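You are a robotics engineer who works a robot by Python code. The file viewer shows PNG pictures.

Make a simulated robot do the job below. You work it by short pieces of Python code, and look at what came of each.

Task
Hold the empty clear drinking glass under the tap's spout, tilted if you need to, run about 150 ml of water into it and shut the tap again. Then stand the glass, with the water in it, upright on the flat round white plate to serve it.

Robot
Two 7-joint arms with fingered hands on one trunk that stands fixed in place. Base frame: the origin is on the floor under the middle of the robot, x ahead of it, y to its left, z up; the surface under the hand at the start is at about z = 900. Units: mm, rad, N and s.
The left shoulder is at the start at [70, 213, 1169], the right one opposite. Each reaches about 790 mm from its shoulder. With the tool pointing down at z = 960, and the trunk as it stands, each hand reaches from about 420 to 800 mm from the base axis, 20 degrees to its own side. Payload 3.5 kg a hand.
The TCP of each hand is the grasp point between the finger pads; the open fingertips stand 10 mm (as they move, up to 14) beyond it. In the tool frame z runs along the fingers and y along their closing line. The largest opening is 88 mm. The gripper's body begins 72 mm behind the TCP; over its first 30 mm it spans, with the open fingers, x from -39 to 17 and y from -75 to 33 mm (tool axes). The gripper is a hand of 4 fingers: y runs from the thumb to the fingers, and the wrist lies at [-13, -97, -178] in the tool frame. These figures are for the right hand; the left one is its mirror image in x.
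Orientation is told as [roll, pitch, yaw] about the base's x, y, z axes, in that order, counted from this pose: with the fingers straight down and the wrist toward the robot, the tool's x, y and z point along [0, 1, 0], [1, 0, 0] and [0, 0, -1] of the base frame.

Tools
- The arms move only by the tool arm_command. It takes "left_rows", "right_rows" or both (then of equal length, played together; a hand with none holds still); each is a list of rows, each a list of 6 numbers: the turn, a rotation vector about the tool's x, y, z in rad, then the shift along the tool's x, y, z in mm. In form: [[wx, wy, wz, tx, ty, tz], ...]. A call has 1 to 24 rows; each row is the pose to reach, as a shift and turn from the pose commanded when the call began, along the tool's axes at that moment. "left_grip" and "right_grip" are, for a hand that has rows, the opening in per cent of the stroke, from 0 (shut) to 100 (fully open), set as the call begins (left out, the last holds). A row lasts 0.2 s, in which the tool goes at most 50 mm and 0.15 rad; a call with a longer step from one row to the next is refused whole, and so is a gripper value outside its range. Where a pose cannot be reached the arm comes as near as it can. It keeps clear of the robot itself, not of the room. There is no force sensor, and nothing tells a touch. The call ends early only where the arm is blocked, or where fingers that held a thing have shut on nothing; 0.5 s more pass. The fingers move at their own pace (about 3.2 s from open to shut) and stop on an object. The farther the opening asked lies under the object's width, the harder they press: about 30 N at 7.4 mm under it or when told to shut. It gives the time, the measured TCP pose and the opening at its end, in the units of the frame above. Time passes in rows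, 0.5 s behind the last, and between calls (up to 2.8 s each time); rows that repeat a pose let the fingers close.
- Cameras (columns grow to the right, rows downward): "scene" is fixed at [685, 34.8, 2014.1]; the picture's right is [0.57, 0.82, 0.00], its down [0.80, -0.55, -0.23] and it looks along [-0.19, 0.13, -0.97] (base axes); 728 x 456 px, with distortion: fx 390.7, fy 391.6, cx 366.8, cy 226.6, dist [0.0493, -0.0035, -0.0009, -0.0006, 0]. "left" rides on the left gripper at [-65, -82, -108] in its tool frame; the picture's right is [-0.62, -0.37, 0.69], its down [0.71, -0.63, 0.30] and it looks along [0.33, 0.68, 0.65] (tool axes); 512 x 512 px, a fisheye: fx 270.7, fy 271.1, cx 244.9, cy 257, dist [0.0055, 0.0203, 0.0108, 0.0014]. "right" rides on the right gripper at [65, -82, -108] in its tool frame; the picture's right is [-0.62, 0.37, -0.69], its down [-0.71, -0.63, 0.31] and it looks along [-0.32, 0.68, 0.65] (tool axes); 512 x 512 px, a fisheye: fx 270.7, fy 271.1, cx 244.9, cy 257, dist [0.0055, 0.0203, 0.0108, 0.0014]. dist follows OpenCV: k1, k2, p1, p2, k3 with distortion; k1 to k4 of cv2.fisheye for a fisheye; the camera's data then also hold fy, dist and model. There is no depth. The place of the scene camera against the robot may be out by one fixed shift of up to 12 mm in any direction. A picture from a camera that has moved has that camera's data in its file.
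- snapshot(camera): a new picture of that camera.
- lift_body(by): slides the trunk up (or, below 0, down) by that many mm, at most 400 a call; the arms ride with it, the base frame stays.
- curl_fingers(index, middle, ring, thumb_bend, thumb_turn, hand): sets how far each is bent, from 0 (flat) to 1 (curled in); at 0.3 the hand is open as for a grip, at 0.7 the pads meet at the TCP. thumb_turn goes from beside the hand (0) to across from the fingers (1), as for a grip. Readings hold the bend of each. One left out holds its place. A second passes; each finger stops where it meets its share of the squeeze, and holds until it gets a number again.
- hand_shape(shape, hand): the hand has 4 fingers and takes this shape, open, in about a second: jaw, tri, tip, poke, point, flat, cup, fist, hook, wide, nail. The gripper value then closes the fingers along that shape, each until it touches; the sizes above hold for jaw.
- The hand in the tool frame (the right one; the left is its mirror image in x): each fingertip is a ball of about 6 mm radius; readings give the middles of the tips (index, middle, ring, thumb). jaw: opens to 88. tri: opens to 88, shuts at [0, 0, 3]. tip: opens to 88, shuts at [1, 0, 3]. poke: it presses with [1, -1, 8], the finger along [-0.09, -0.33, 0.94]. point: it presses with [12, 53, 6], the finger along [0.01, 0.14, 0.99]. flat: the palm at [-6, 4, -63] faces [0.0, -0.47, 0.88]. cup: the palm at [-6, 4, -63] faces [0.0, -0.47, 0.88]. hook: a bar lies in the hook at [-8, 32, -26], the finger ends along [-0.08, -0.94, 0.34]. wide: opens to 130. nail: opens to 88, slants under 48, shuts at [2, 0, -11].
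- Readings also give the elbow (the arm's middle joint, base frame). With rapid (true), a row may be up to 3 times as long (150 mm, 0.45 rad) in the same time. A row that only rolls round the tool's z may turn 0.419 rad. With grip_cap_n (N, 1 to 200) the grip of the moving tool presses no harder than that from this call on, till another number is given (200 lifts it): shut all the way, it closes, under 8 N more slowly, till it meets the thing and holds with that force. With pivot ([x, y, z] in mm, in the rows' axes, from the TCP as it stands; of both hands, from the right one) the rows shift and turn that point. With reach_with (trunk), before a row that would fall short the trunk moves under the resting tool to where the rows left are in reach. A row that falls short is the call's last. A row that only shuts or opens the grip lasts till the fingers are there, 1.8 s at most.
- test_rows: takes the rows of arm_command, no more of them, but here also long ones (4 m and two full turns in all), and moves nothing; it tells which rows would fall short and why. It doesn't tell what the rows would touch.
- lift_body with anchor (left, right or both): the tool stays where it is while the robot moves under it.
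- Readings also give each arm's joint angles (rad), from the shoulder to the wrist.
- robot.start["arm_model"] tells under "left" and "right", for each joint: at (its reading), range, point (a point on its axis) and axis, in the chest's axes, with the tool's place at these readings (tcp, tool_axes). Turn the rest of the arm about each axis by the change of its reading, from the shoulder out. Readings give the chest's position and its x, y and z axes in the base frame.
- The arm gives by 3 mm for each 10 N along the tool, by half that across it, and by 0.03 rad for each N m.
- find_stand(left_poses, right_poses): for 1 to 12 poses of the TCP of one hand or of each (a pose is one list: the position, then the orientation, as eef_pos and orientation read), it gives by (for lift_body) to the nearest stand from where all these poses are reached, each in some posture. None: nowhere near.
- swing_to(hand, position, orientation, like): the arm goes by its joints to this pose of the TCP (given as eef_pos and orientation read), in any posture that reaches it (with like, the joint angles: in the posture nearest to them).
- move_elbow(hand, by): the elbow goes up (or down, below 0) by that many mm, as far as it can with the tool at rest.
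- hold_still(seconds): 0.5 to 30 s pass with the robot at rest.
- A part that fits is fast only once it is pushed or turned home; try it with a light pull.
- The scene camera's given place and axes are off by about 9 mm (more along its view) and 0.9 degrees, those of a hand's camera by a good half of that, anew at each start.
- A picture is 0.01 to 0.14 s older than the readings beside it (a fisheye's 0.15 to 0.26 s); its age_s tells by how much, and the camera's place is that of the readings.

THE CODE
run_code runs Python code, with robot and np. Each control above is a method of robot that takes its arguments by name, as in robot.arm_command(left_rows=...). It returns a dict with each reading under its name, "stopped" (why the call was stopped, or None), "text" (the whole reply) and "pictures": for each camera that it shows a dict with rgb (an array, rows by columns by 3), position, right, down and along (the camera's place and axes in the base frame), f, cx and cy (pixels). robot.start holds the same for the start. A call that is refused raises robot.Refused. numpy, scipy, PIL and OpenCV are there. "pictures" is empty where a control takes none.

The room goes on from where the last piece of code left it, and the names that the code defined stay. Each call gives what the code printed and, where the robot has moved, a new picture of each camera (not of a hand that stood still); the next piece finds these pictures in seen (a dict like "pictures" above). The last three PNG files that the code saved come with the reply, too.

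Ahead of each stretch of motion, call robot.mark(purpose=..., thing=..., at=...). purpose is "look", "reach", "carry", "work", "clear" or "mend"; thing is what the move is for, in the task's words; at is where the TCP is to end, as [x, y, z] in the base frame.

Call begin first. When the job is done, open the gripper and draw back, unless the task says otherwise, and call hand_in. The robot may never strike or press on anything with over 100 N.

Request:
begin()

```text
The code runs in /workdir/runs/start0.
clock: 0.0
left_eef_pos: [406.3, 391.3, 1224.7]
left_orientation: [-0.001, 0.001, 0.0]
left_finger_gap: 87.3
left_shape: jaw
left_bend: [0.3, 0.3, 0.3, 0.3, 0.97]
left_fingertips: [[-5.2, 48.7, 1.4], [8.9, 50.2, 2.2], [22.9, 49.6, -0.2], [0.2, -50.0, 2.1]]
left_joint angles: [2.852, -0.176, -1.218, 1.845, -1.173, -0.538, -0.096]
left_elbow: [167.2, 191.0, 1449.4]
right_eef_pos: [499.8, 9.9, 1154.1]
right_orientation: [-0.001, 0.001, 0.0]
right_finger_gap: 87.7
right_shape: jaw
right_bend: [0.3, 0.3, 0.3, 0.3, 0.97]
right_fingertips: [[4.6, 48.8, 2.1], [-9.1, 50.1, 2.8], [-22.5, 50.0, 0.1], [0.1, -50.3, 0.8]]
right_joint angles: [2.541, 0.059, 1.134, 1.635, 1.134, -0.295, -0.002]
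right_elbow: [249.8, -205.9, 1405.9]
trunk travel left (down, up): [-732.0, 108.0]
chest position: [3.3, 2.9, 1168.8]
chest axes: [[1.0, 0.0002, -0.0025], [-0.0002, 1.0, -0.0009], [0.0025, 0.0009, 1.0]]
at 0 s; pictures: scene, right, left
```

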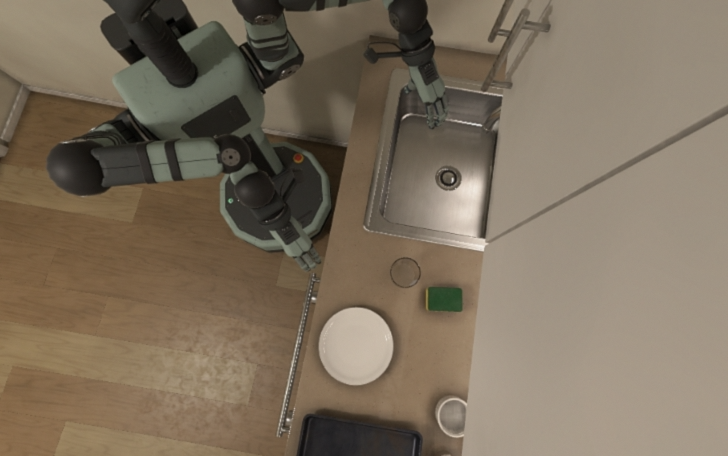

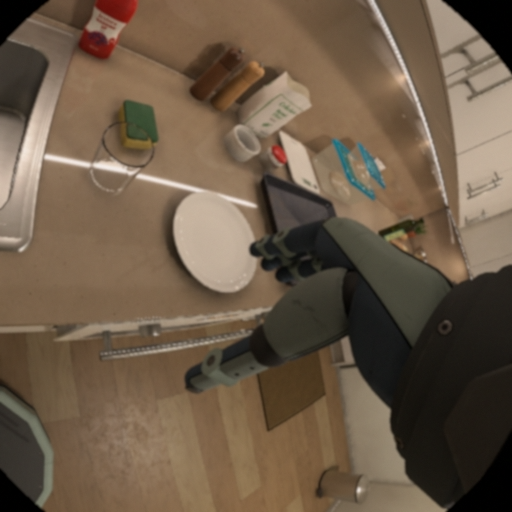

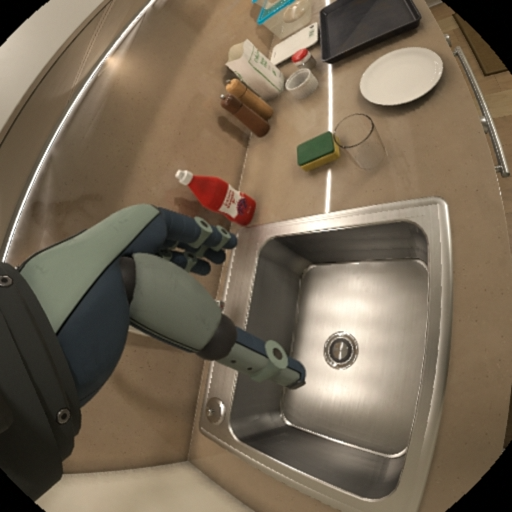

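```python
import cv2, json
from PIL import Image
s=robot.start
print(s.keys())
for k,v in s.items():
    if k not in('pictures','text'): print(k,v)
for k,p in s['pictures'].items():
    print(k,{a:b for a,b in p.items() if a!='rgb'})
    Image.fromarray(p['rgb']).resize((p['rgb'].shape[1]*2+ (0),p['rgb'].shape[0]*2),Image.LANCZOS).save(k+'0.png')
print([m for m in dir(robot) if not m.startswith('_')])
```

```text
dict_keys(['stopped', 'text', 'clock', 'left_eef_pos', 'left_orientation', 'left_finger_gap', 'left_shape', 'left_bend', 'left_fingertips', 'left_joint angles', 'left_elbow', 'right_eef_pos', 'right_orientation', 'right_finger_gap', 'right_shape', 'right_bend', 'right_fingertips', 'right_joint angles', 'right_elbow', 'trunk travel left (down, up)', 'chest position', 'chest axes', 'pictures', 'arm_model'])
stopped None
clock 0.0
left_eef_pos [406.3, 391.3, 1224.7]
left_orientation [-0.001, 0.001, 0.0]
left_finger_gap 87.3
left_shape jaw
left_bend [0.3, 0.3, 0.3, 0.3, 0.97]
left_fingertips [[-5.2, 48.7, 1.4], [8.9, 50.2, 2.2], [22.9, 49.6, -0.2], [0.2, -50.0, 2.1]]
left_joint angles [2.852, -0.176, -1.218, 1.845, -1.173, -0.538, -0.096]
left_elbow [167.2, 191.0, 1449.4]
right_eef_pos [499.8, 9.9, 1154.1]
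right_orientation [-0.001, 0.001, 0.0]
right_finger_gap 87.7
right_shape jaw
right_bend [0.3, 0.3, 0.3, 0.3, 0.97]
right_fingertips [[4.6, 48.8, 2.1], [-9.1, 50.1, 2.8], [-22.5, 50.0, 0.1], [0.1, -50.3, 0.8]]
right_joint angles [2.541, 0.059, 1.134, 1.635, 1.134, -0.295, -0.002]
right_elbow [249.8, -205.9, 1405.9]
trunk travel left (down, up) [-732.0, 108.0]
chest position [3.3, 2.9, 1168.8]
chest axes [[1.0, 0.0002, -0.0025], [-0.0002, 1.0, -0.0009], [0.0025, 0.0009, 1.0]]
arm_model {'left': {'at': [2.85204, -0.17575, -1.21876, 1.84551, -1.17356, -0.53809, -0.09582], 'range': [[-1.15192, 2.96706], [-0.40143, 2.56563], [-2.56563, 2.56563], [0.03491, 2.51327], [-1.46608, 1.46608], [-2.00713, 2.00713], [-3.00197, 3.00197]], 'point': [[67.1, 144.3, 0.5], [67.1, 211.8, 0.5], [91.8, 196.2, 84.1], [160.2, 186.7, 280.9], [234.6, 396.7, 263.8], [301.6, 400.3, 236.7], [334.8, 400.4, 192.9]], 'axis': [[0.0, -1.0, -0.0009], [-0.9591, -0.0003, 0.2831], [-0.2788, 0.1757, -0.9441], [-0.8832, 0.3391, 0.3239], [0.3706, 0.0815, 0.9252], [0.0768, -0.9954, 0.057], [-0.6049, -0.0011, 0.7963]], 'slides': [False, False, False, False, False, False, False], 'tcp': [399.1, 387.9, 59.3], 'tool_axes': [[-0.0006, 1.0, 0.0009], [1.0, 0.0005, 0.0039], [0.0039, 0.0009, -1.0]]}, 'right': {'at': [2.54085, 0.06004, 1.13429, 1.63555, 1.13516, -0.29548, -0.00175], 'range': [[-1.15192, 2.96706], [-0.40143, 2.56563], [-2.56563, 2.56563], [0.03491, 2.51327], [-1.46608, 1.46608], [-2.00713, 2.00713], [-3.00197, 3.00197]], 'point': [[67.1, -146.5, 0.2], [67.1, -214.0, 0.1], [116.8, -219.4, 73.1], [244.0, -205.8, 237.9], [336.9, -4.9, 207.0], [395.5, -4.8, 164.7], [428.8, -4.8, 120.9]], 'axis': [[0.0, -1.0, -0.0009], [0.8263, 0.0005, -0.5632], [0.5622, -0.0607, 0.8248], [-0.7346, 0.4216, 0.5317], [-0.5856, 0.0021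, -0.8106], [-0.0008, -1.0, -0.0021], [0.605, 0.0012, -0.7962]], 'slides': [False, False, False, False, False, False, False], 'tcp': [493.1, 8.0, -12.7], 'tool_axes': [[-0.0006, 1.0, 0.001], [1.0, 0.0006, 0.004], [0.004, 0.001, -1.0]]}}
scene {'position': array([ 685. ,   34.8, 2014.1]), 'right': array([0.5693, 0.8221, 0.    ]), 'down': array([ 0.8007, -0.5544, -0.2268]), 'along': array([-0.1865,  0.1291, -0.9739]), 'f': 390.7, 'cx': 366.8, 'cy': 226.6, 'fy': 391.6, 'dist': array([ 0.0493, -0.0035, -0.0009, -0.0006,  0.    ]), 'model': 'radial', 'age_s': 0.04}
right {'position': array([ 417.2,   74.9, 1262.2]), 'right': array([ 0.3698, -0.6188,  0.6931]), 'down': array([-0.6288, -0.7158, -0.3036]), 'along': array([ 0.684 , -0.3235, -0.6539]), 'f': 270.7, 'cx': 244.9, 'cy': 257.0, 'fy': 271.1, 'dist': array([0.0055, 0.0203, 0.0108, 0.0014]), 'model': 'fisheye', 'age_s': 0.24}
left {'position': array([ 323.8,  326. , 1333.6]), 'right': array([-0.369 , -0.6211, -0.6914]), 'down': array([-0.6304,  0.7139, -0.3049]), 'along': array([ 0.6829,  0.3233, -0.655 ]), 'f': 270.7, 'cx': 244.9, 'cy': 257.0, 'fy': 271.1, 'dist': array([0.0055, 0.0203, 0.0108, 0.0014]), 'model': 'fisheye', 'age_s': 0.227}
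['Refused', 'start']
at 0 s; pictures: scene0.png, right0.png, left0.png
```

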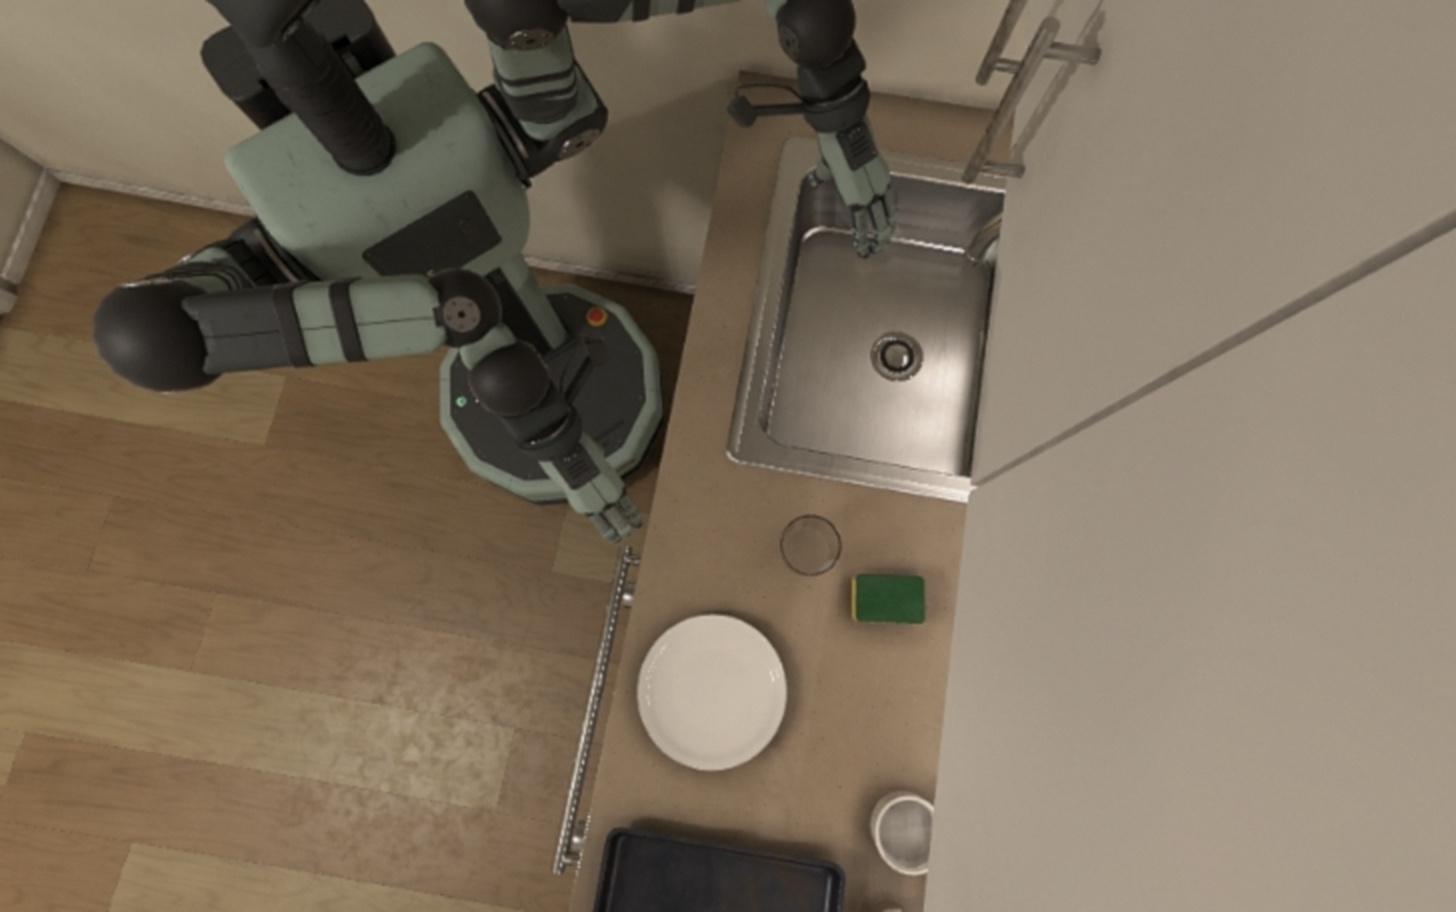

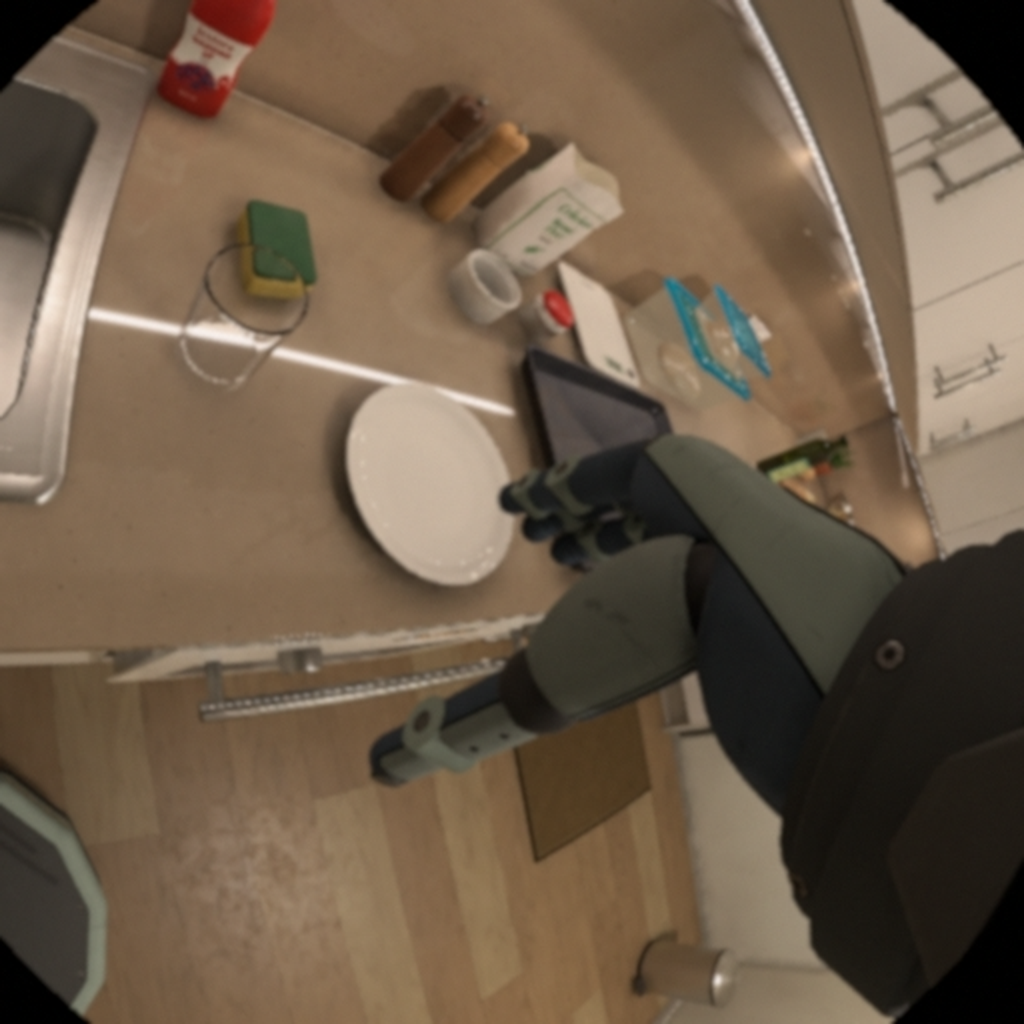

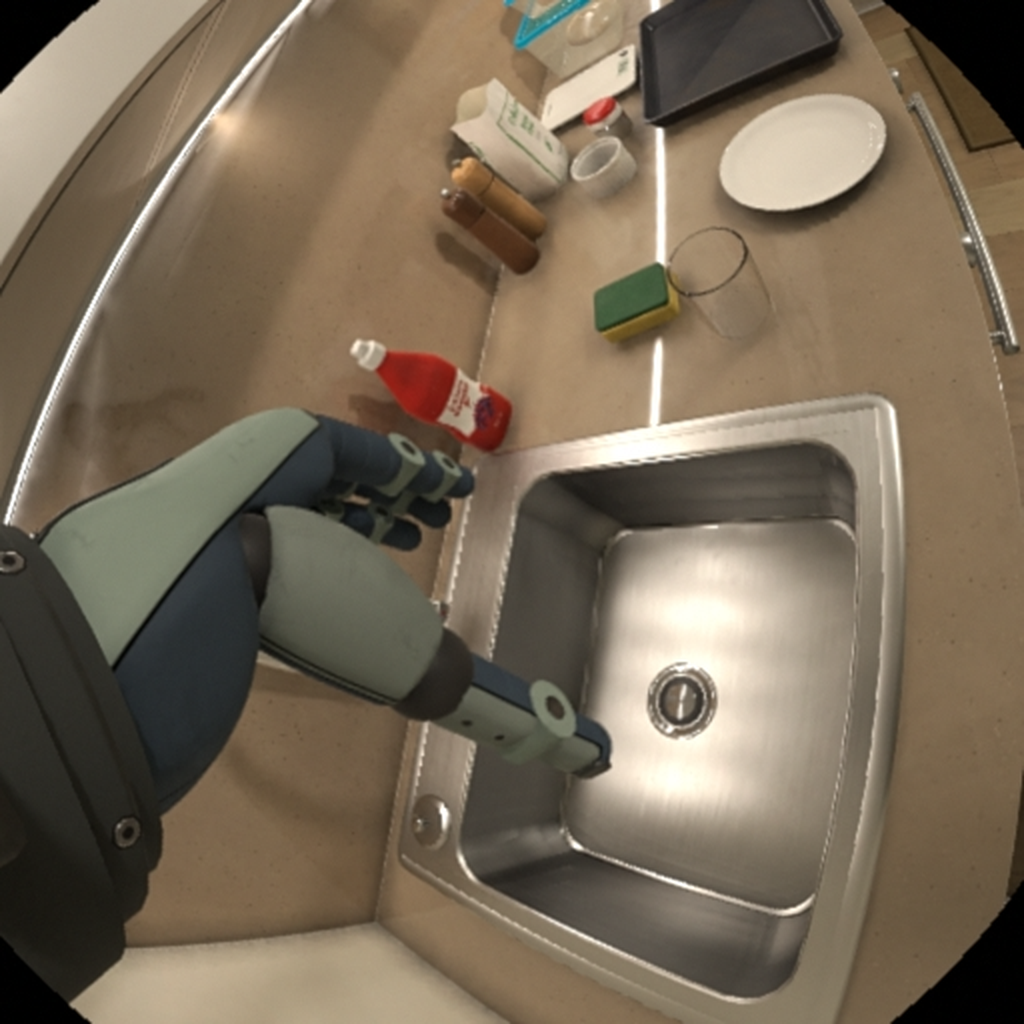

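```python
from scipy.spatial.transform import Rotation as Rot, Slerp
from scipy.optimize import least_squares
np.set_printoptions(precision=3,suppress=True,linewidth=160)
def camK(p): return np.array([[p['f'],0,p['cx']],[0,p['fy'],p['cy']],[0,0,1.]])
def camR(p): return np.array([p['right'],p['down'],p['along']])
def ray(p,uv):
    uv=np.array(uv,float).reshape(-1,1,2)
    if p['model']=='fisheye':
        xd=(uv[:,0,0]-p['cx'])/p['f']; yd=(uv[:,0,1]-p['cy'])/p['fy']
        td=np.hypot(xd,yd); th=td.copy(); k=p['dist']
        for i in range(20):
            f=th*(1+k[0]*th**2+k[1]*th**4+k[2]*th**6+k[3]*th**8)-td
            df=1+3*k[0]*th**2+5*k[1]*th**4+7*k[2]*th**6+9*k[3]*th**8
            th-=f/df
        d=np.stack([np.sin(th)*xd/np.maximum(td,1e-9),np.sin(th)*yd/np.maximum(td,1e-9),np.cos(th)],1)
    else:
        n=cv2.undistortPoints(uv,camK(p),np.array(p['dist'])).reshape(-1,2)
        d=np.c_[n,np.ones(len(n))]; d/=np.linalg.norm(d,axis=1)[:,None]
    d=d@camR(p)
    return d[0] if len(d)==1 else d
def proj(p,X):
    X=np.array(X,float); one=X.ndim==1; X=X.reshape(-1,3)
    c=(X-p['position'])@camR(p).T
    if p['model']=='fisheye':
        r=np.hypot(c[:,0],c[:,1]); th=np.arctan2(r,c[:,2]); k=p['dist']
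        td=th*(1+k[0]*th**2+k[1]*th**4+k[2]*th**6+k[3]*th**8)
        uv=np.stack([p['cx']+p['f']*td*c[:,0]/np.maximum(r,1e-9),p['cy']+p['fy']*td*c[:,1]/np.maximum(r,1e-9)],1)
    else:
        uv=cv2.projectPoints(c,np.zeros(3),np.zeros(3),camK(p),np.array(p['dist']))[0].reshape(-1,2)
    return uv[0] if one else uv
def onz(p,uv,z):
    d=np.atleast_2d(ray(p,uv)); t=(z-p['position'][2])/d[:,2]
    X=p['position']+d*t[:,None]
    return X[0] if len(X)==1 else X
def tri(obs):
    A=np.zeros((3,3));b=np.zeros(3)
    for p,uv in obs:
        d=ray(p,uv);M=np.eye(3)-np.outer(d,d);A+=M;b+=M@p['position']
    X=np.linalg.solve(A,b)
    return X,[round(float(np.linalg.norm(np.cross(X-p['position'],ray(p,uv)))),1) for p,uv in obs]
def crop(p,box,name,sc=6,pts=None,gamma=1.0,grid=True,lines=None):
    x0,y0,x1,y1=box
    im=p['rgb'][y0:y1,x0:x1]
    if gamma!=1: im=(255*(im/255.)**gamma).astype(np.uint8)
    im=cv2.resize(im,None,fx=sc,fy=sc,interpolation=cv2.INTER_CUBIC).copy()
    f=lambda u,v:(int(round((u-x0+.5)*sc-.5)),int(round((v-y0+.5)*sc-.5)))
    if grid:
        st=10 if sc>=4 else 50
        for u in range((x0//st+1)*st,x1,st):
            a=f(u,y0)[0]; cv2.line(im,(a,0),(a,8),(255,255,0),1); cv2.putText(im,str(u),(a-12,20),0,.38,(255,255,0),1)
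        for v in range((y0//st+1)*st,y1,st):
            a=f(x0,v)[1]; cv2.line(im,(0,a),(8,a),(255,255,0),1); cv2.putText(im,str(v),(10,a+4),0,.38,(255,255,0),1)
    if pts is not None:
        for u,v in np.atleast_2d(pts):
            if abs(u)<5000 and abs(v)<5000: cv2.circle(im,f(u,v),1,(0,255,255),-1)
    if name: Image.fromarray(im).save(name)
    return im
P0=s['pictures']; S0,R0,L0=P0['scene'],P0['right'],P0['left']
crop(S0,(350,215,490,325),'a.png',8)
crop(R0,(0,90,180,270),'b.png',6)
crop(L0,(280,90,470,230),'c.png',6)
```

```text
at 0 s; pictures: a.png, b.png, c.png
```

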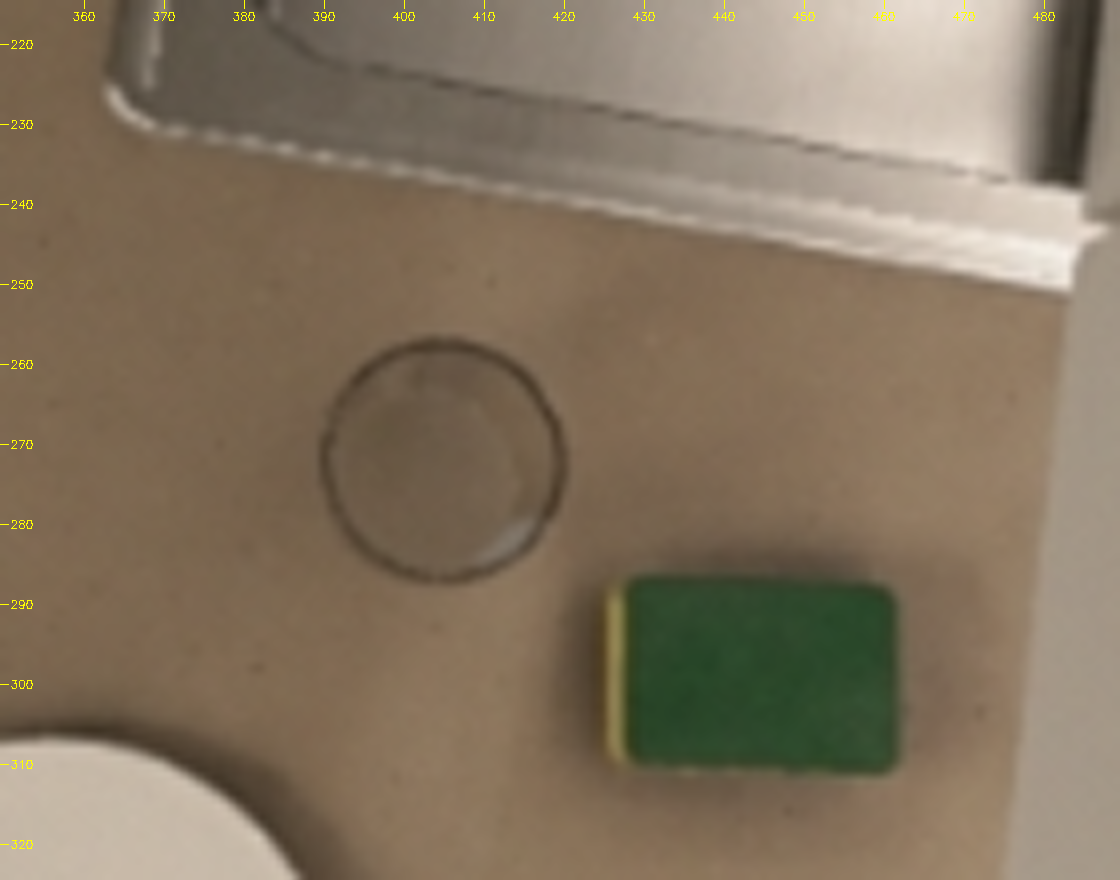

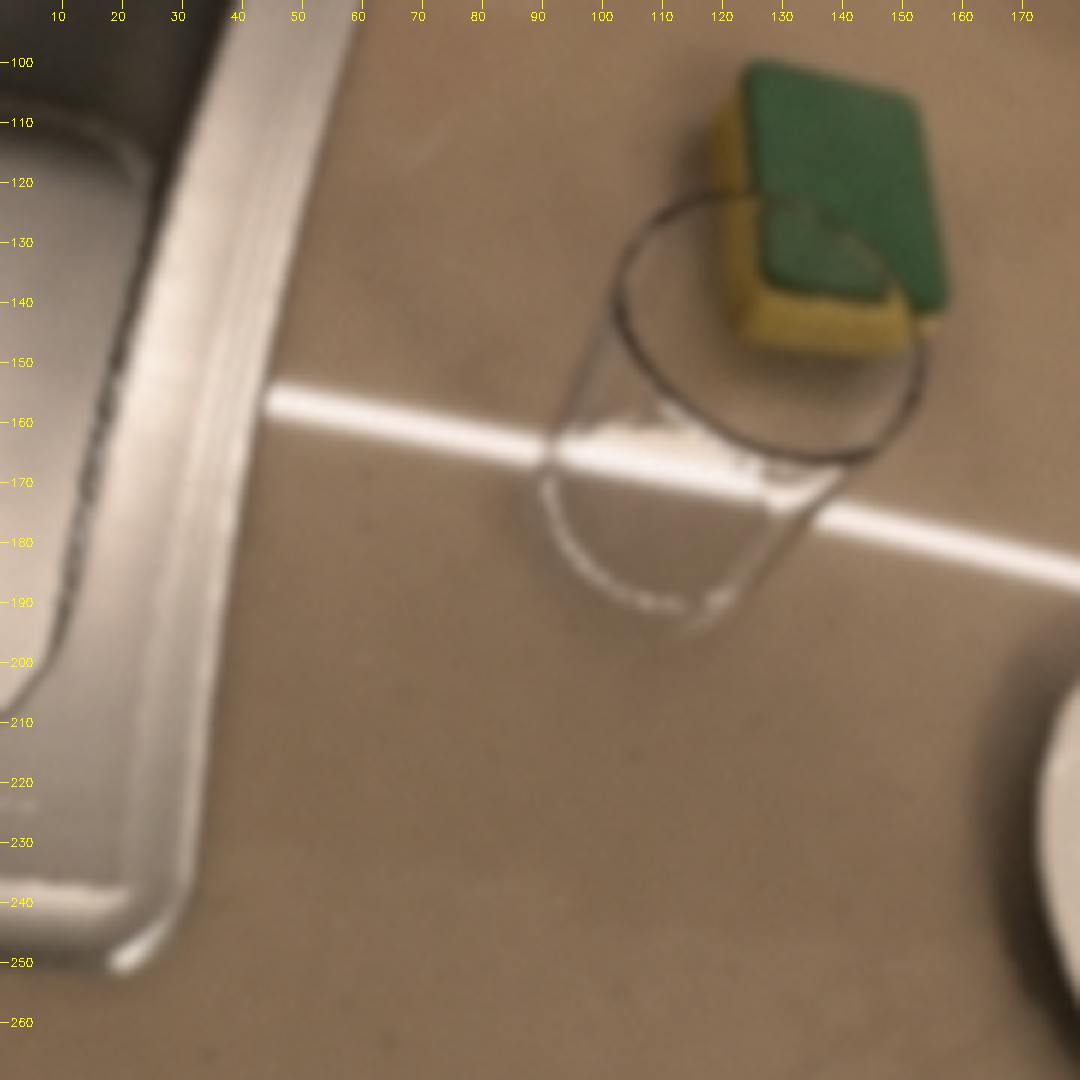

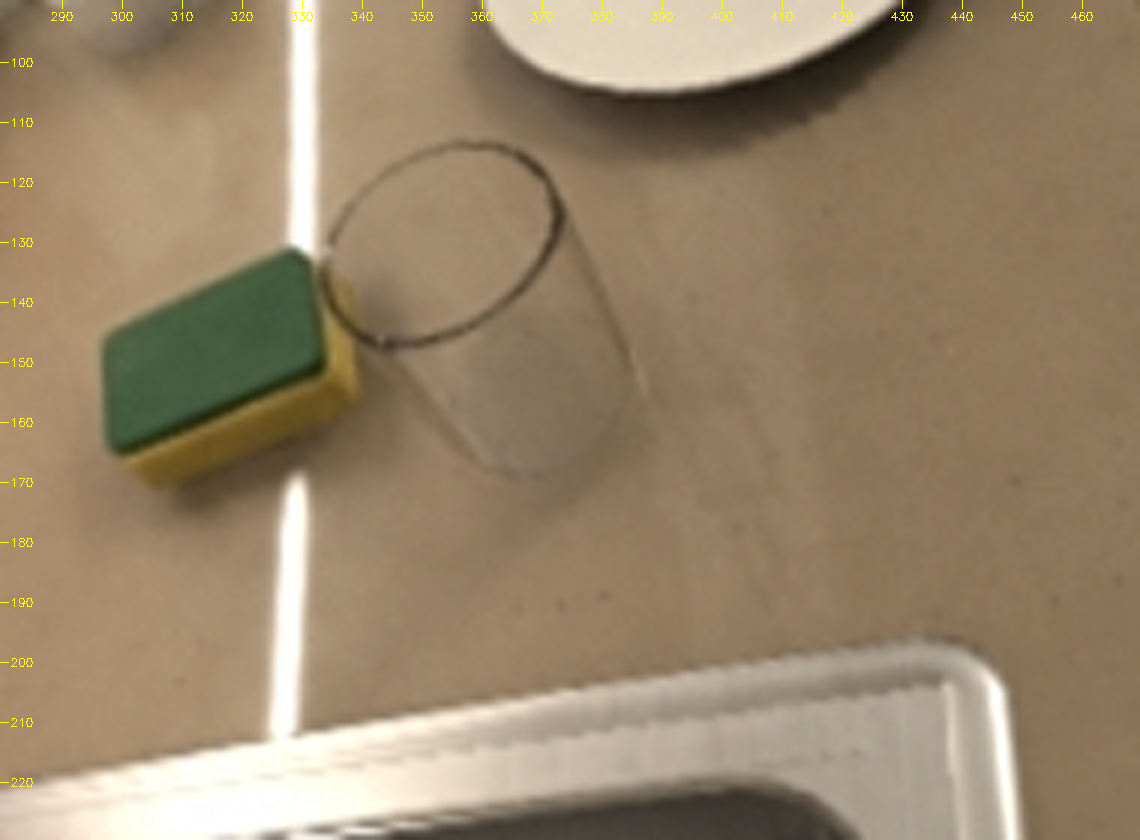

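```python
print('rim',tri([(S0,(405,272)),(R0,(128,144)),(L0,(353.3,130.3))]))
print('rim RL',tri([(R0,(128,144)),(L0,(353.3,130.3))]))
print('sink corner',tri([(S0,(364.5,229.5)),(R0,(28,247)),(L0,(444,199))]),tri([(R0,(28,247)),(L0,(444,199))]))
print('sponge',tri([(S0,(460.5,288.5)),(R0,(124.5,100.5)),(L0,(298.5,164))]))
print('sponge',tri([(S0,(461,310)),(R0,(151.5,107)),(L0,(297,146.5))]))
print('sponge',tri([(S0,(428.5,309.5)),(R0,(157,140.5)),(L0,(329.5,131))]))
print('sponge',tri([(S0,(428.5,287.5)),(R0,(127,136)),(L0,(333,150))]))
print('drain',tri([(S0,(448.5,178)),(L0,(341,350))]))
print('plate',tri([(S0,(356,346)),(R0,(214,241)),(L0,(401.5,76))]))
for n,uv in dict(c1=(444,199),c2=(240,226),c3=(200,430),wall=(189,461),wall2=(252,135),btn=(215,410),tapbase=(221,305),edge1=(500,200),edge2=(440,30)).items(): print(n,onz(L0,uv,900))
for n,uv in dict(e1=(370,37),e2=(287,455),c=(364.5,229.5),c2=(393,69),w=(500,55)).items(): print(n,onz(S0,uv,900))
crop(S0,(440,60,540,160),'a.png',9)
crop(L0,(100,250,260,400),'b.png',6)
```

```text
rim (array([ 654.622,  180.288, 1011.005]), [7.8, 11.0, 12.5])
rim RL (array([684.127, 179.918, 985.096]), [4.4, 4.4])
sink corner (array([493.833, 169.17 , 927.22 ]), [13.5, 13.5, 12.4]) (array([512.475, 168.002, 890.489]), [1.0, 1.0])
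sponge (array([771.17 , 282.036, 954.333]), [7.2, 13.1, 11.6])
sponge (array([815.917, 250.038, 953.751]), [6.5, 12.9, 12.7])
sponge (array([765.881, 182.208, 954.48 ]), [6.0, 10.2, 12.4])
sponge (array([720.612, 215.463, 953.399]), [6.7, 11.3, 12.2])
drain (array([474.738, 498.872, 823.556]), [0.6, 0.6])
plate (array([732.506, -22.405, 934.345]), [8.5, 3.1, 9.8])
c1 [509.464 171.427 900.   ]
c2 [867.762 506.317 900.   ]
c3 [489.431 890.435 900.   ]
wall [430.496 980.245 900.   ]
wall2 [1126.505  294.513  900.   ]
btn [511.396 810.525 900.   ]
tapbase [727.272 665.259 900.   ]
edge1 [434.342 116.912 900.   ]
edge2 [ 781.535 -232.38   900.   ]
e1 [-42.018 551.028 900.   ]
e2 [ 845.214 -322.402  900.   ]
c [474.964 172.015 900.   ]
c2 [ 94.844 545.511 900.   ]
w [251.738 854.678 900.   ]
at 0 s; pictures: a.png, b.png
```

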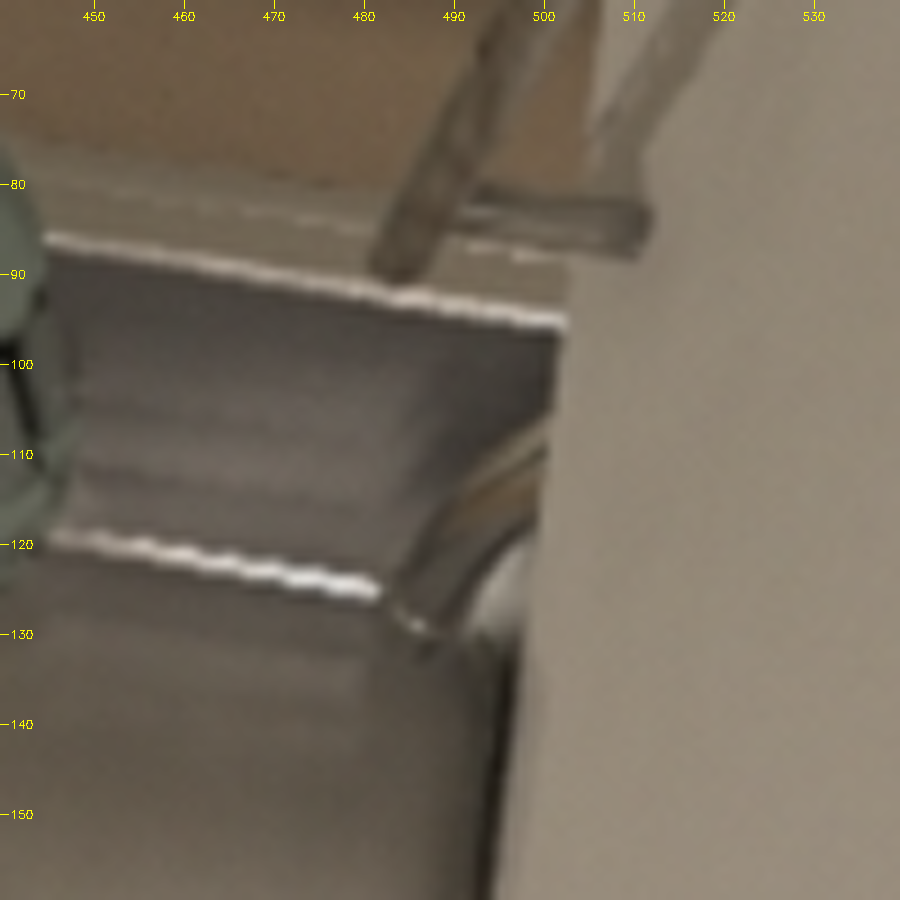

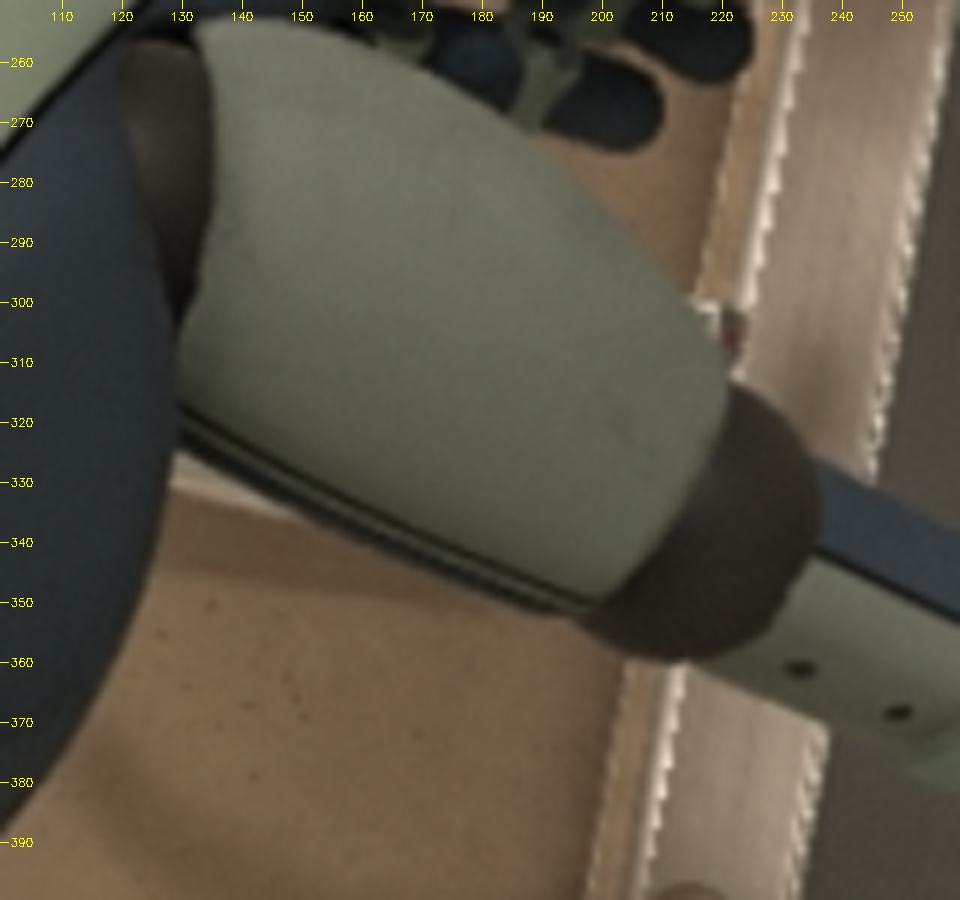

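```python
RB=np.array([[0,1,0],[1,0,0],[0,0,-1.]]).T
def ori2R(o): return Rot.from_euler('xyz',o).as_matrix()@RB
def R2ori(R): return Rot.from_matrix(R@RB.T).as_euler('xyz')
def pose(r,h): return np.array(r[h+'_eef_pos'],float),ori2R(r[h+'_orientation'])
def tips(r,h):
    p,R=pose(r,h); return p+np.array(r[h+'_fingertips'])@R.T
for z in (1000,1050,1100,1150,1200): print(z,onz(S0,(486,127),z))
a=crop(S0,(390,70,460,140),None,8,pts=proj(S0,tips(s,'left')))
b=crop(S0,(270,215,340,285),None,8,pts=proj(S0,tips(s,'right')))
Image.fromarray(np.hstack([a,b])).save('a.png')
crop(R0,(170,220,330,400),'b.png',6,pts=proj(R0,tips(s,'right')),gamma=.7)
crop(L0,(170,210,330,400),'c.png',6,pts=proj(L0,tips(s,'left')),gamma=.7)
print(proj(R0,tips(s,'right')),proj(L0,tips(s,'left')))
print(proj(S0,tips(s,'right')),proj(S0,tips(s,'left')))
```

```text
1000 [ 445.969  607.783 1000.   ]
1050 [ 457.755  579.532 1050.   ]
1100 [ 469.54   551.281 1100.   ]
1150 [ 481.325  523.031 1150.   ]
1200 [ 493.111  494.78  1200.   ]
[[259.126 248.178]
 [270.884 261.74 ]
 [284.742 274.156]
 [194.301 385.521]] [[230.811 247.801]
 [218.704 261.628]
 [204.893 275.186]
 [296.204 385.46 ]]
[[324.007 270.945]
 [319.147 275.028]
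 [313.834 278.369]
 [298.021 235.694]] [[438.95  135.126]
 [444.458 132.394]
 [449.631 128.279]
 [414.274 100.277]]
at 0 s; pictures: a.png, b.png, c.png
```

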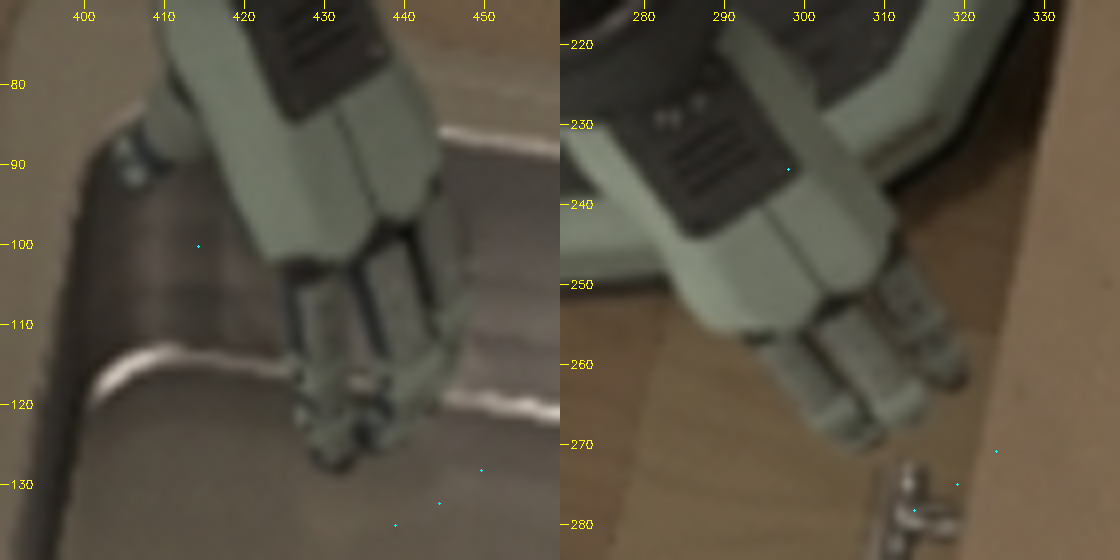

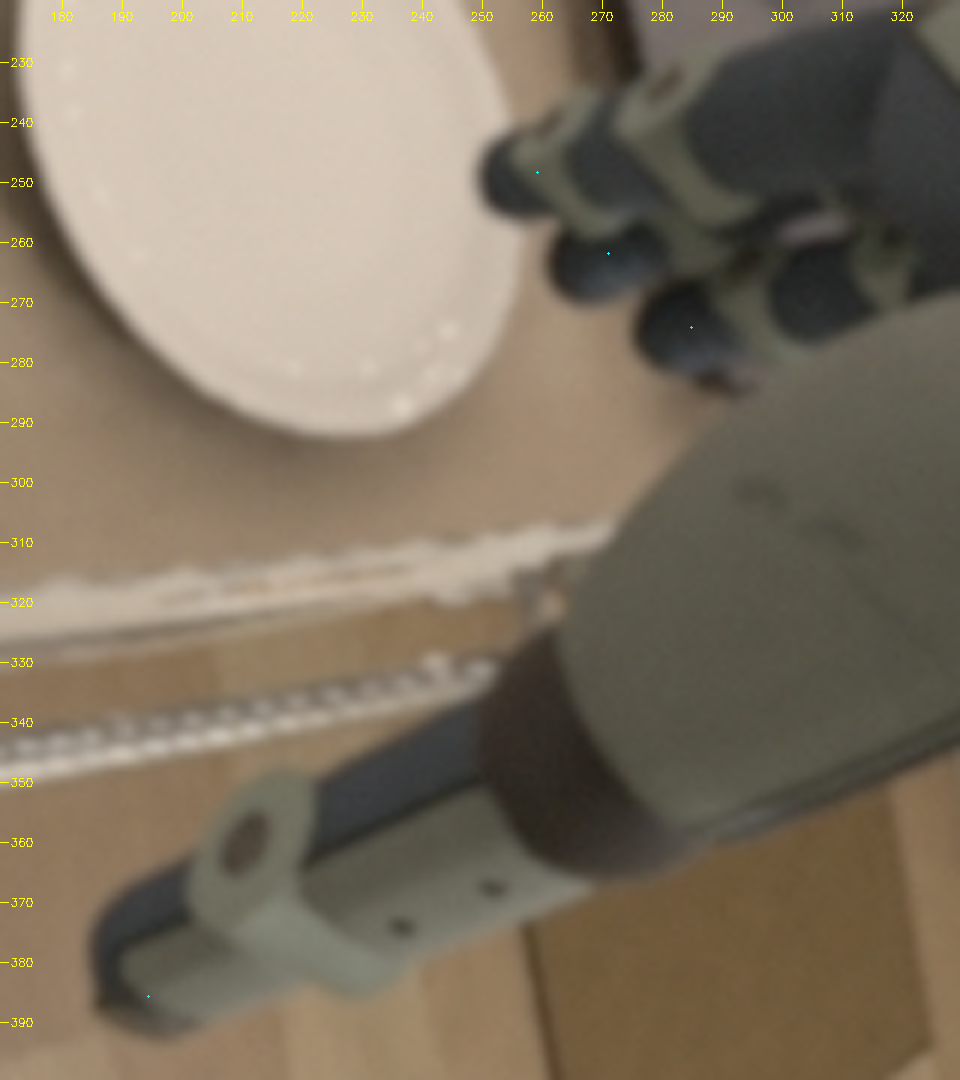

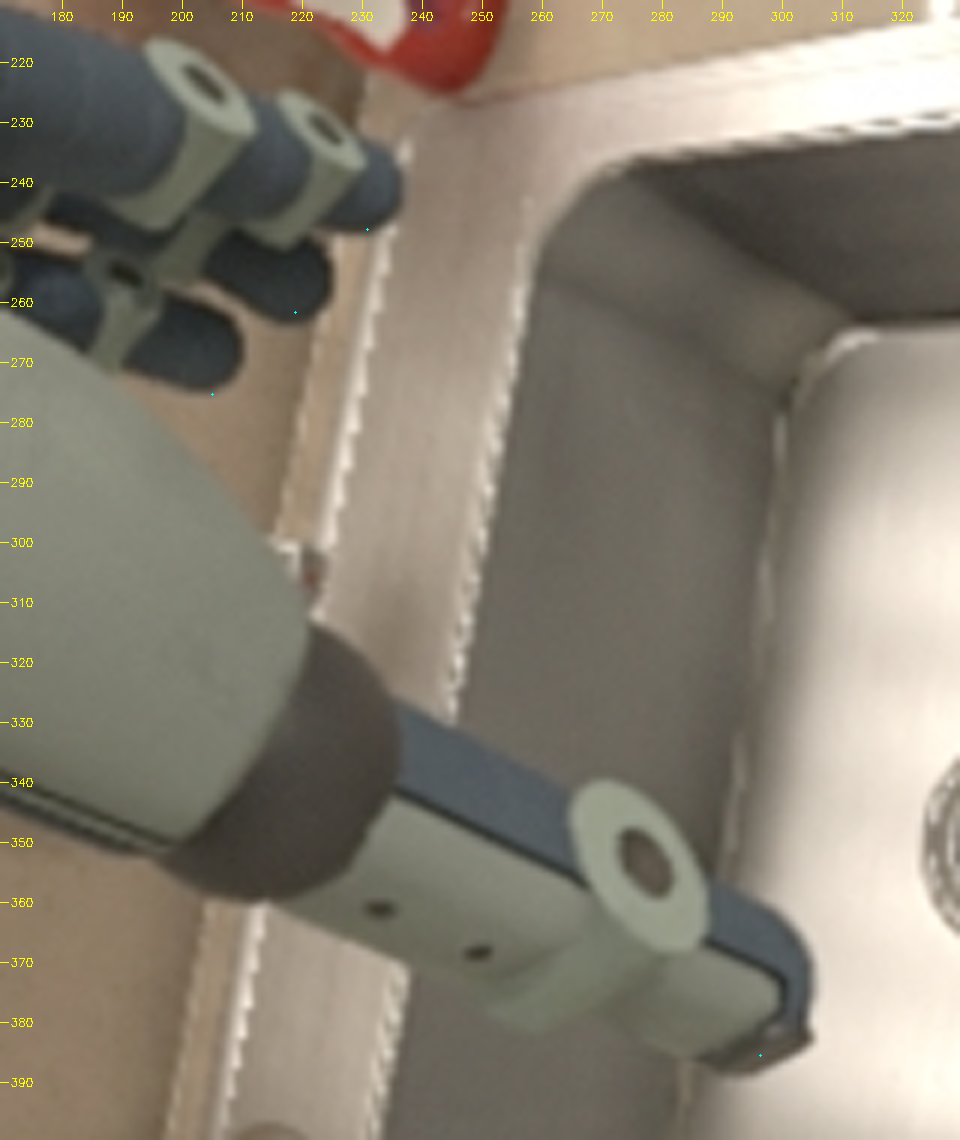

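```python
for k in P0: P0[k]['name']=k
CAL={k:np.zeros(6) for k in P0}
def fix(p,cal=None):
    c=(cal or CAL)[p['name']]
    R=camR(p); q=dict(p)
    q['position']=p['position']+c[3:]@R
    R2=Rot.from_rotvec(c[:3]).as_matrix()@R
    q['right'],q['down'],q['along']=R2
    return q
KNOWN=[]
for uv,X in zip([(256.5,249),(268.3,263),(282.7,274.7),(196.5,381)],tips(s,'right')): KNOWN.append((R0,uv,X,1.2 if uv[1]<300 else 3))
for uv,X in zip([(229.8,241),(218,256),(203.2,268),(294,377)],tips(s,'left')): KNOWN.append((L0,uv,X,1.2 if uv[1]<300 else 3))
tl,tr=tips(s,'left'),tips(s,'right')
for uv,X in [((431.3,126),tl[0]),((436.5,123.2),tl[1]),((406.5,91),tl[3]),((318,261),tr[0]),((307.7,268.3),tr[2])]: KNOWN.append((S0,uv,X,.8))
TIES={'rim':[(S0,(405,272)),(R0,(128,144)),(L0,(353.3,130.3))],
'corner':[(S0,(364.5,229.5)),(R0,(28,247)),(L0,(444,199))],
's1':[(S0,(460.5,288.5)),(R0,(124.5,100.5)),(L0,(298.5,164))],
's2':[(S0,(461,310)),(R0,(151.5,107)),(L0,(297,146.5))],
's3':[(S0,(428.5,309.5)),(R0,(157,140.5)),(L0,(329.5,131))],
's4':[(S0,(428.5,287.5)),(R0,(127,136)),(L0,(333,150))],
'drain':[(S0,(448.5,178)),(L0,(341,350))],
'bar':[(S0,(313.5,273)),(R0,(100.5,356.5)),(L0,(506,175))],
'mill1':[(R0,(242,50.5)),(L0,(222.5,96))],
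'red':[(R0,(279.5,154)),(L0,(299.7,54.5))],
}
def bundle(verbose=True):
    names=list(TIES); X0=np.array([tri([(fix(p),uv) for p,uv in TIES[n]])[0] for n in names])
    ks=['scene','left','right']
    def res(x):
        cal={k:x[6*i:6*i+6] for i,k in enumerate(ks)}; X=x[18:].reshape(-1,3); r=[]; cache={}
        def F(p):
            if id(p) not in cache: cache[id(p)]=fix(p,cal)
            return cache[id(p)]
        for k in ks:
            f=1 if k=='scene' else .55
            r+=list(cal[k][:3]/(.013*f))+list(cal[k][3:]/((9 if k=='scene' else 6)*f))
        for p,uv,Xk,sg in KNOWN: r+=list((proj(F(p),Xk)-uv)/sg)
        for n,Xn in zip(names,X):
            for p,uv in TIES[n]: r+=list((proj(F(p),Xn)-uv)/.7)
        return np.array(r)
    x0=np.r_[np.concatenate([CAL[k] for k in ks]),X0.ravel()]
    o=least_squares(res,x0,x_scale=np.r_[np.tile([.01]*3+[5]*3,3),np.ones(X0.size)*5],loss='soft_l1',f_scale=2)
    for i,k in enumerate(ks): CAL[k]=o.x[6*i:6*i+6]
    out=dict(zip(names,o.x[18:].reshape(-1,3)))
    if verbose:
        print(CAL,o.cost)
        for n in names: print(n,out[n],[round(float(np.linalg.norm(proj(fix(p),out[n])-uv)),1) for p,uv in TIES[n]])
    return out
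PT=bundle()
S,Rr,L=fix(S0),fix(R0),fix(L0)
for n,uv in dict(c1=(444,199),c2=(240,226),c3=(200,430),wall=(189,461),wall2=(252,135),btn=(215,410),edge1=(500,200),edge2=(440,30)).items(): print(n,onz(L,uv,900))
for n,uv in dict(e1=(370,37),e2=(287,455),c=(364.5,229.5),c2=(393,69),w=(500,55)).items(): print(n,onz(S,uv,900))
for z in (1000,1050,1100,1150,1200): print(z,onz(S,(486,127),z),onz(L,(221,305),z-100))
```

```text
{'scene': array([ 0.023, -0.009, -0.001,  7.7  ,  1.388, -9.918]), 'right': array([-0.004,  0.003, -0.006,  1.497, -0.1  , -7.18 ]), 'left': array([ 0.003, -0.004, -0.004,  0.232,  3.988,  0.41 ])} 12.557000503291452
rim [678.913 183.722 987.567] [0.3, 0.2, 0.3]
corner [508.244 172.771 892.018] [0.4, 0.8, 0.9]
s1 [801.295 291.143 929.592] [0.1, 0.4, 0.4]
s2 [848.8   257.008 929.262] [0.3, 0.3, 0.6]
s3 [796.64  185.581 928.294] [0.4, 0.2, 0.3]
s4 [748.699 221.079 926.481] [0.3, 0.6, 0.5]
drain [497.348 534.442 725.921] [0.4, 0.3]
bar [500.942 -32.791 708.091] [0.6, 0.2, 0.3]
mill1 [1073.596  262.489 1073.612] [0.1, 0.1]
red [1115.816   -7.141  956.406] [0.1, 0.1]
c1 [503.184 175.477 900.   ]
c2 [857.851 506.778 900.   ]
c3 [485.148 891.123 900.   ]
wall [426.755 981.348 900.   ]
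wall2 [1110.4    296.736  900.   ]
btn [506.76  811.252 900.   ]
edge1 [428.535 121.309 900.   ]
edge2 [ 770.505 -223.601  900.   ]
e1 [  0.322 546.38  900.   ]
e2 [ 880.582 -330.055  900.   ]
c [508.781 171.039 900.   ]
c2 [134.223 541.965 900.   ]
w [290.325 850.095 900.   ]
1000 [ 479.283  607.396 1000.   ] [720.028 665.15  900.   ]
1050 [ 489.692  579.631 1050.   ] [673.895 626.221 950.   ]
1100 [ 500.101  551.866 1100.   ] [ 627.762  587.292 1000.   ]
1150 [ 510.51   524.102 1150.   ] [ 581.629  548.362 1050.   ]
1200 [ 520.919  496.337 1200.   ] [ 535.496  509.433 1100.   ]
at 0 s; pictures: none, as the robot has not moved
```

```python
AM=s['arm_model']
def fk(h,q,r=None,dz=0):
    r=r or LAST
    m=AM[h]; R=np.eye(3); t=np.zeros(3); pts=[]
    for i in range(7):
        p=np.array(m['point'][i]); pts.append(R@p+t)
        Ri=Rot.from_rotvec(np.array(m['axis'][i])*(q[i]-m['at'][i])).as_matrix()
        t=R@(p-Ri@p)+t; R=R@Ri
    C=np.array(r['chest axes']).T; c=np.array(r['chest position'])+[0,0,dz]
    return C@(R@np.array(m['tcp'])+t)+c, C@R@np.array(m['tool_axes']).T, np.array(pts)@C.T+c
LAST=s
print(fk('left',s['left_joint angles'])[0],fk('right',s['right_joint angles'])[0])
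rg=np.array(AM['right']['range'])
best=None
for i in range(20):
    q0=rg[:,0]+np.random.rand(7)*(rg[:,1]-rg[:,0])
    o=least_squares(lambda q:fk('right',q)[0][:2]-[503,543],q0,bounds=(rg[:,0],rg[:,1]))
    if best is None or o.cost<best.cost: best=o
print('right hand nearest to the stream',fk('right',best.x)[0],np.sqrt(2*best.cost),best.x)
def Rside(head,h='left',pitch=0,roll=0):
    # tool z at heading (deg), pitched down; index finger on top
    z=np.array([1.,0,0]); x=np.array([0,0,-1.]) if h=='left' else np.array([0,0,1.])
    R=np.array([x,np.cross(z,x),z]).T
    return Rot.from_euler('xyz',np.radians([roll,pitch,head])).as_matrix()@R
def PP(p,R): return [float(v) for v in np.r_[p,R2ori(R)]]
for hd in (80,100,120):
    print('right',hd,robot.find_stand(right_poses=[PP([495,510,1030],Rside(hd,'right'))])['text'])
print('left spout',robot.find_stand(left_poses=[PP([503,543,1030],Rside(0))])['text'])
print('left glass',robot.find_stand(left_poses=[PP([679,184,955],Rside(-40))])['text'])
print('left plate',robot.find_stand(left_poses=[PP([760,-25,965],Rside(-50))])['text'])
crop(S0,(305,295,405,395),'a.png',8)
crop(R0,(160,180,270,300),'b.png',7)
crop(L0,(350,35,455,115),'c.png',8)
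```

```text
[ 402.701  390.865 1226.83 ] [ 496.483   11.439 1154.887]
right hand nearest to the stream [ 465.688  410.43  1168.963] 137.72072373461418 [ 1.571 -0.401  1.571  0.993 -0.001  0.258 -0.412]
right 80 by: None
right 100 by: None
right 120 by: None
left spout by: 0.0
left glass by: 0.0
left plate by: -100.0
at 0 s; pictures: scene, a.png, b.png, c.png
```

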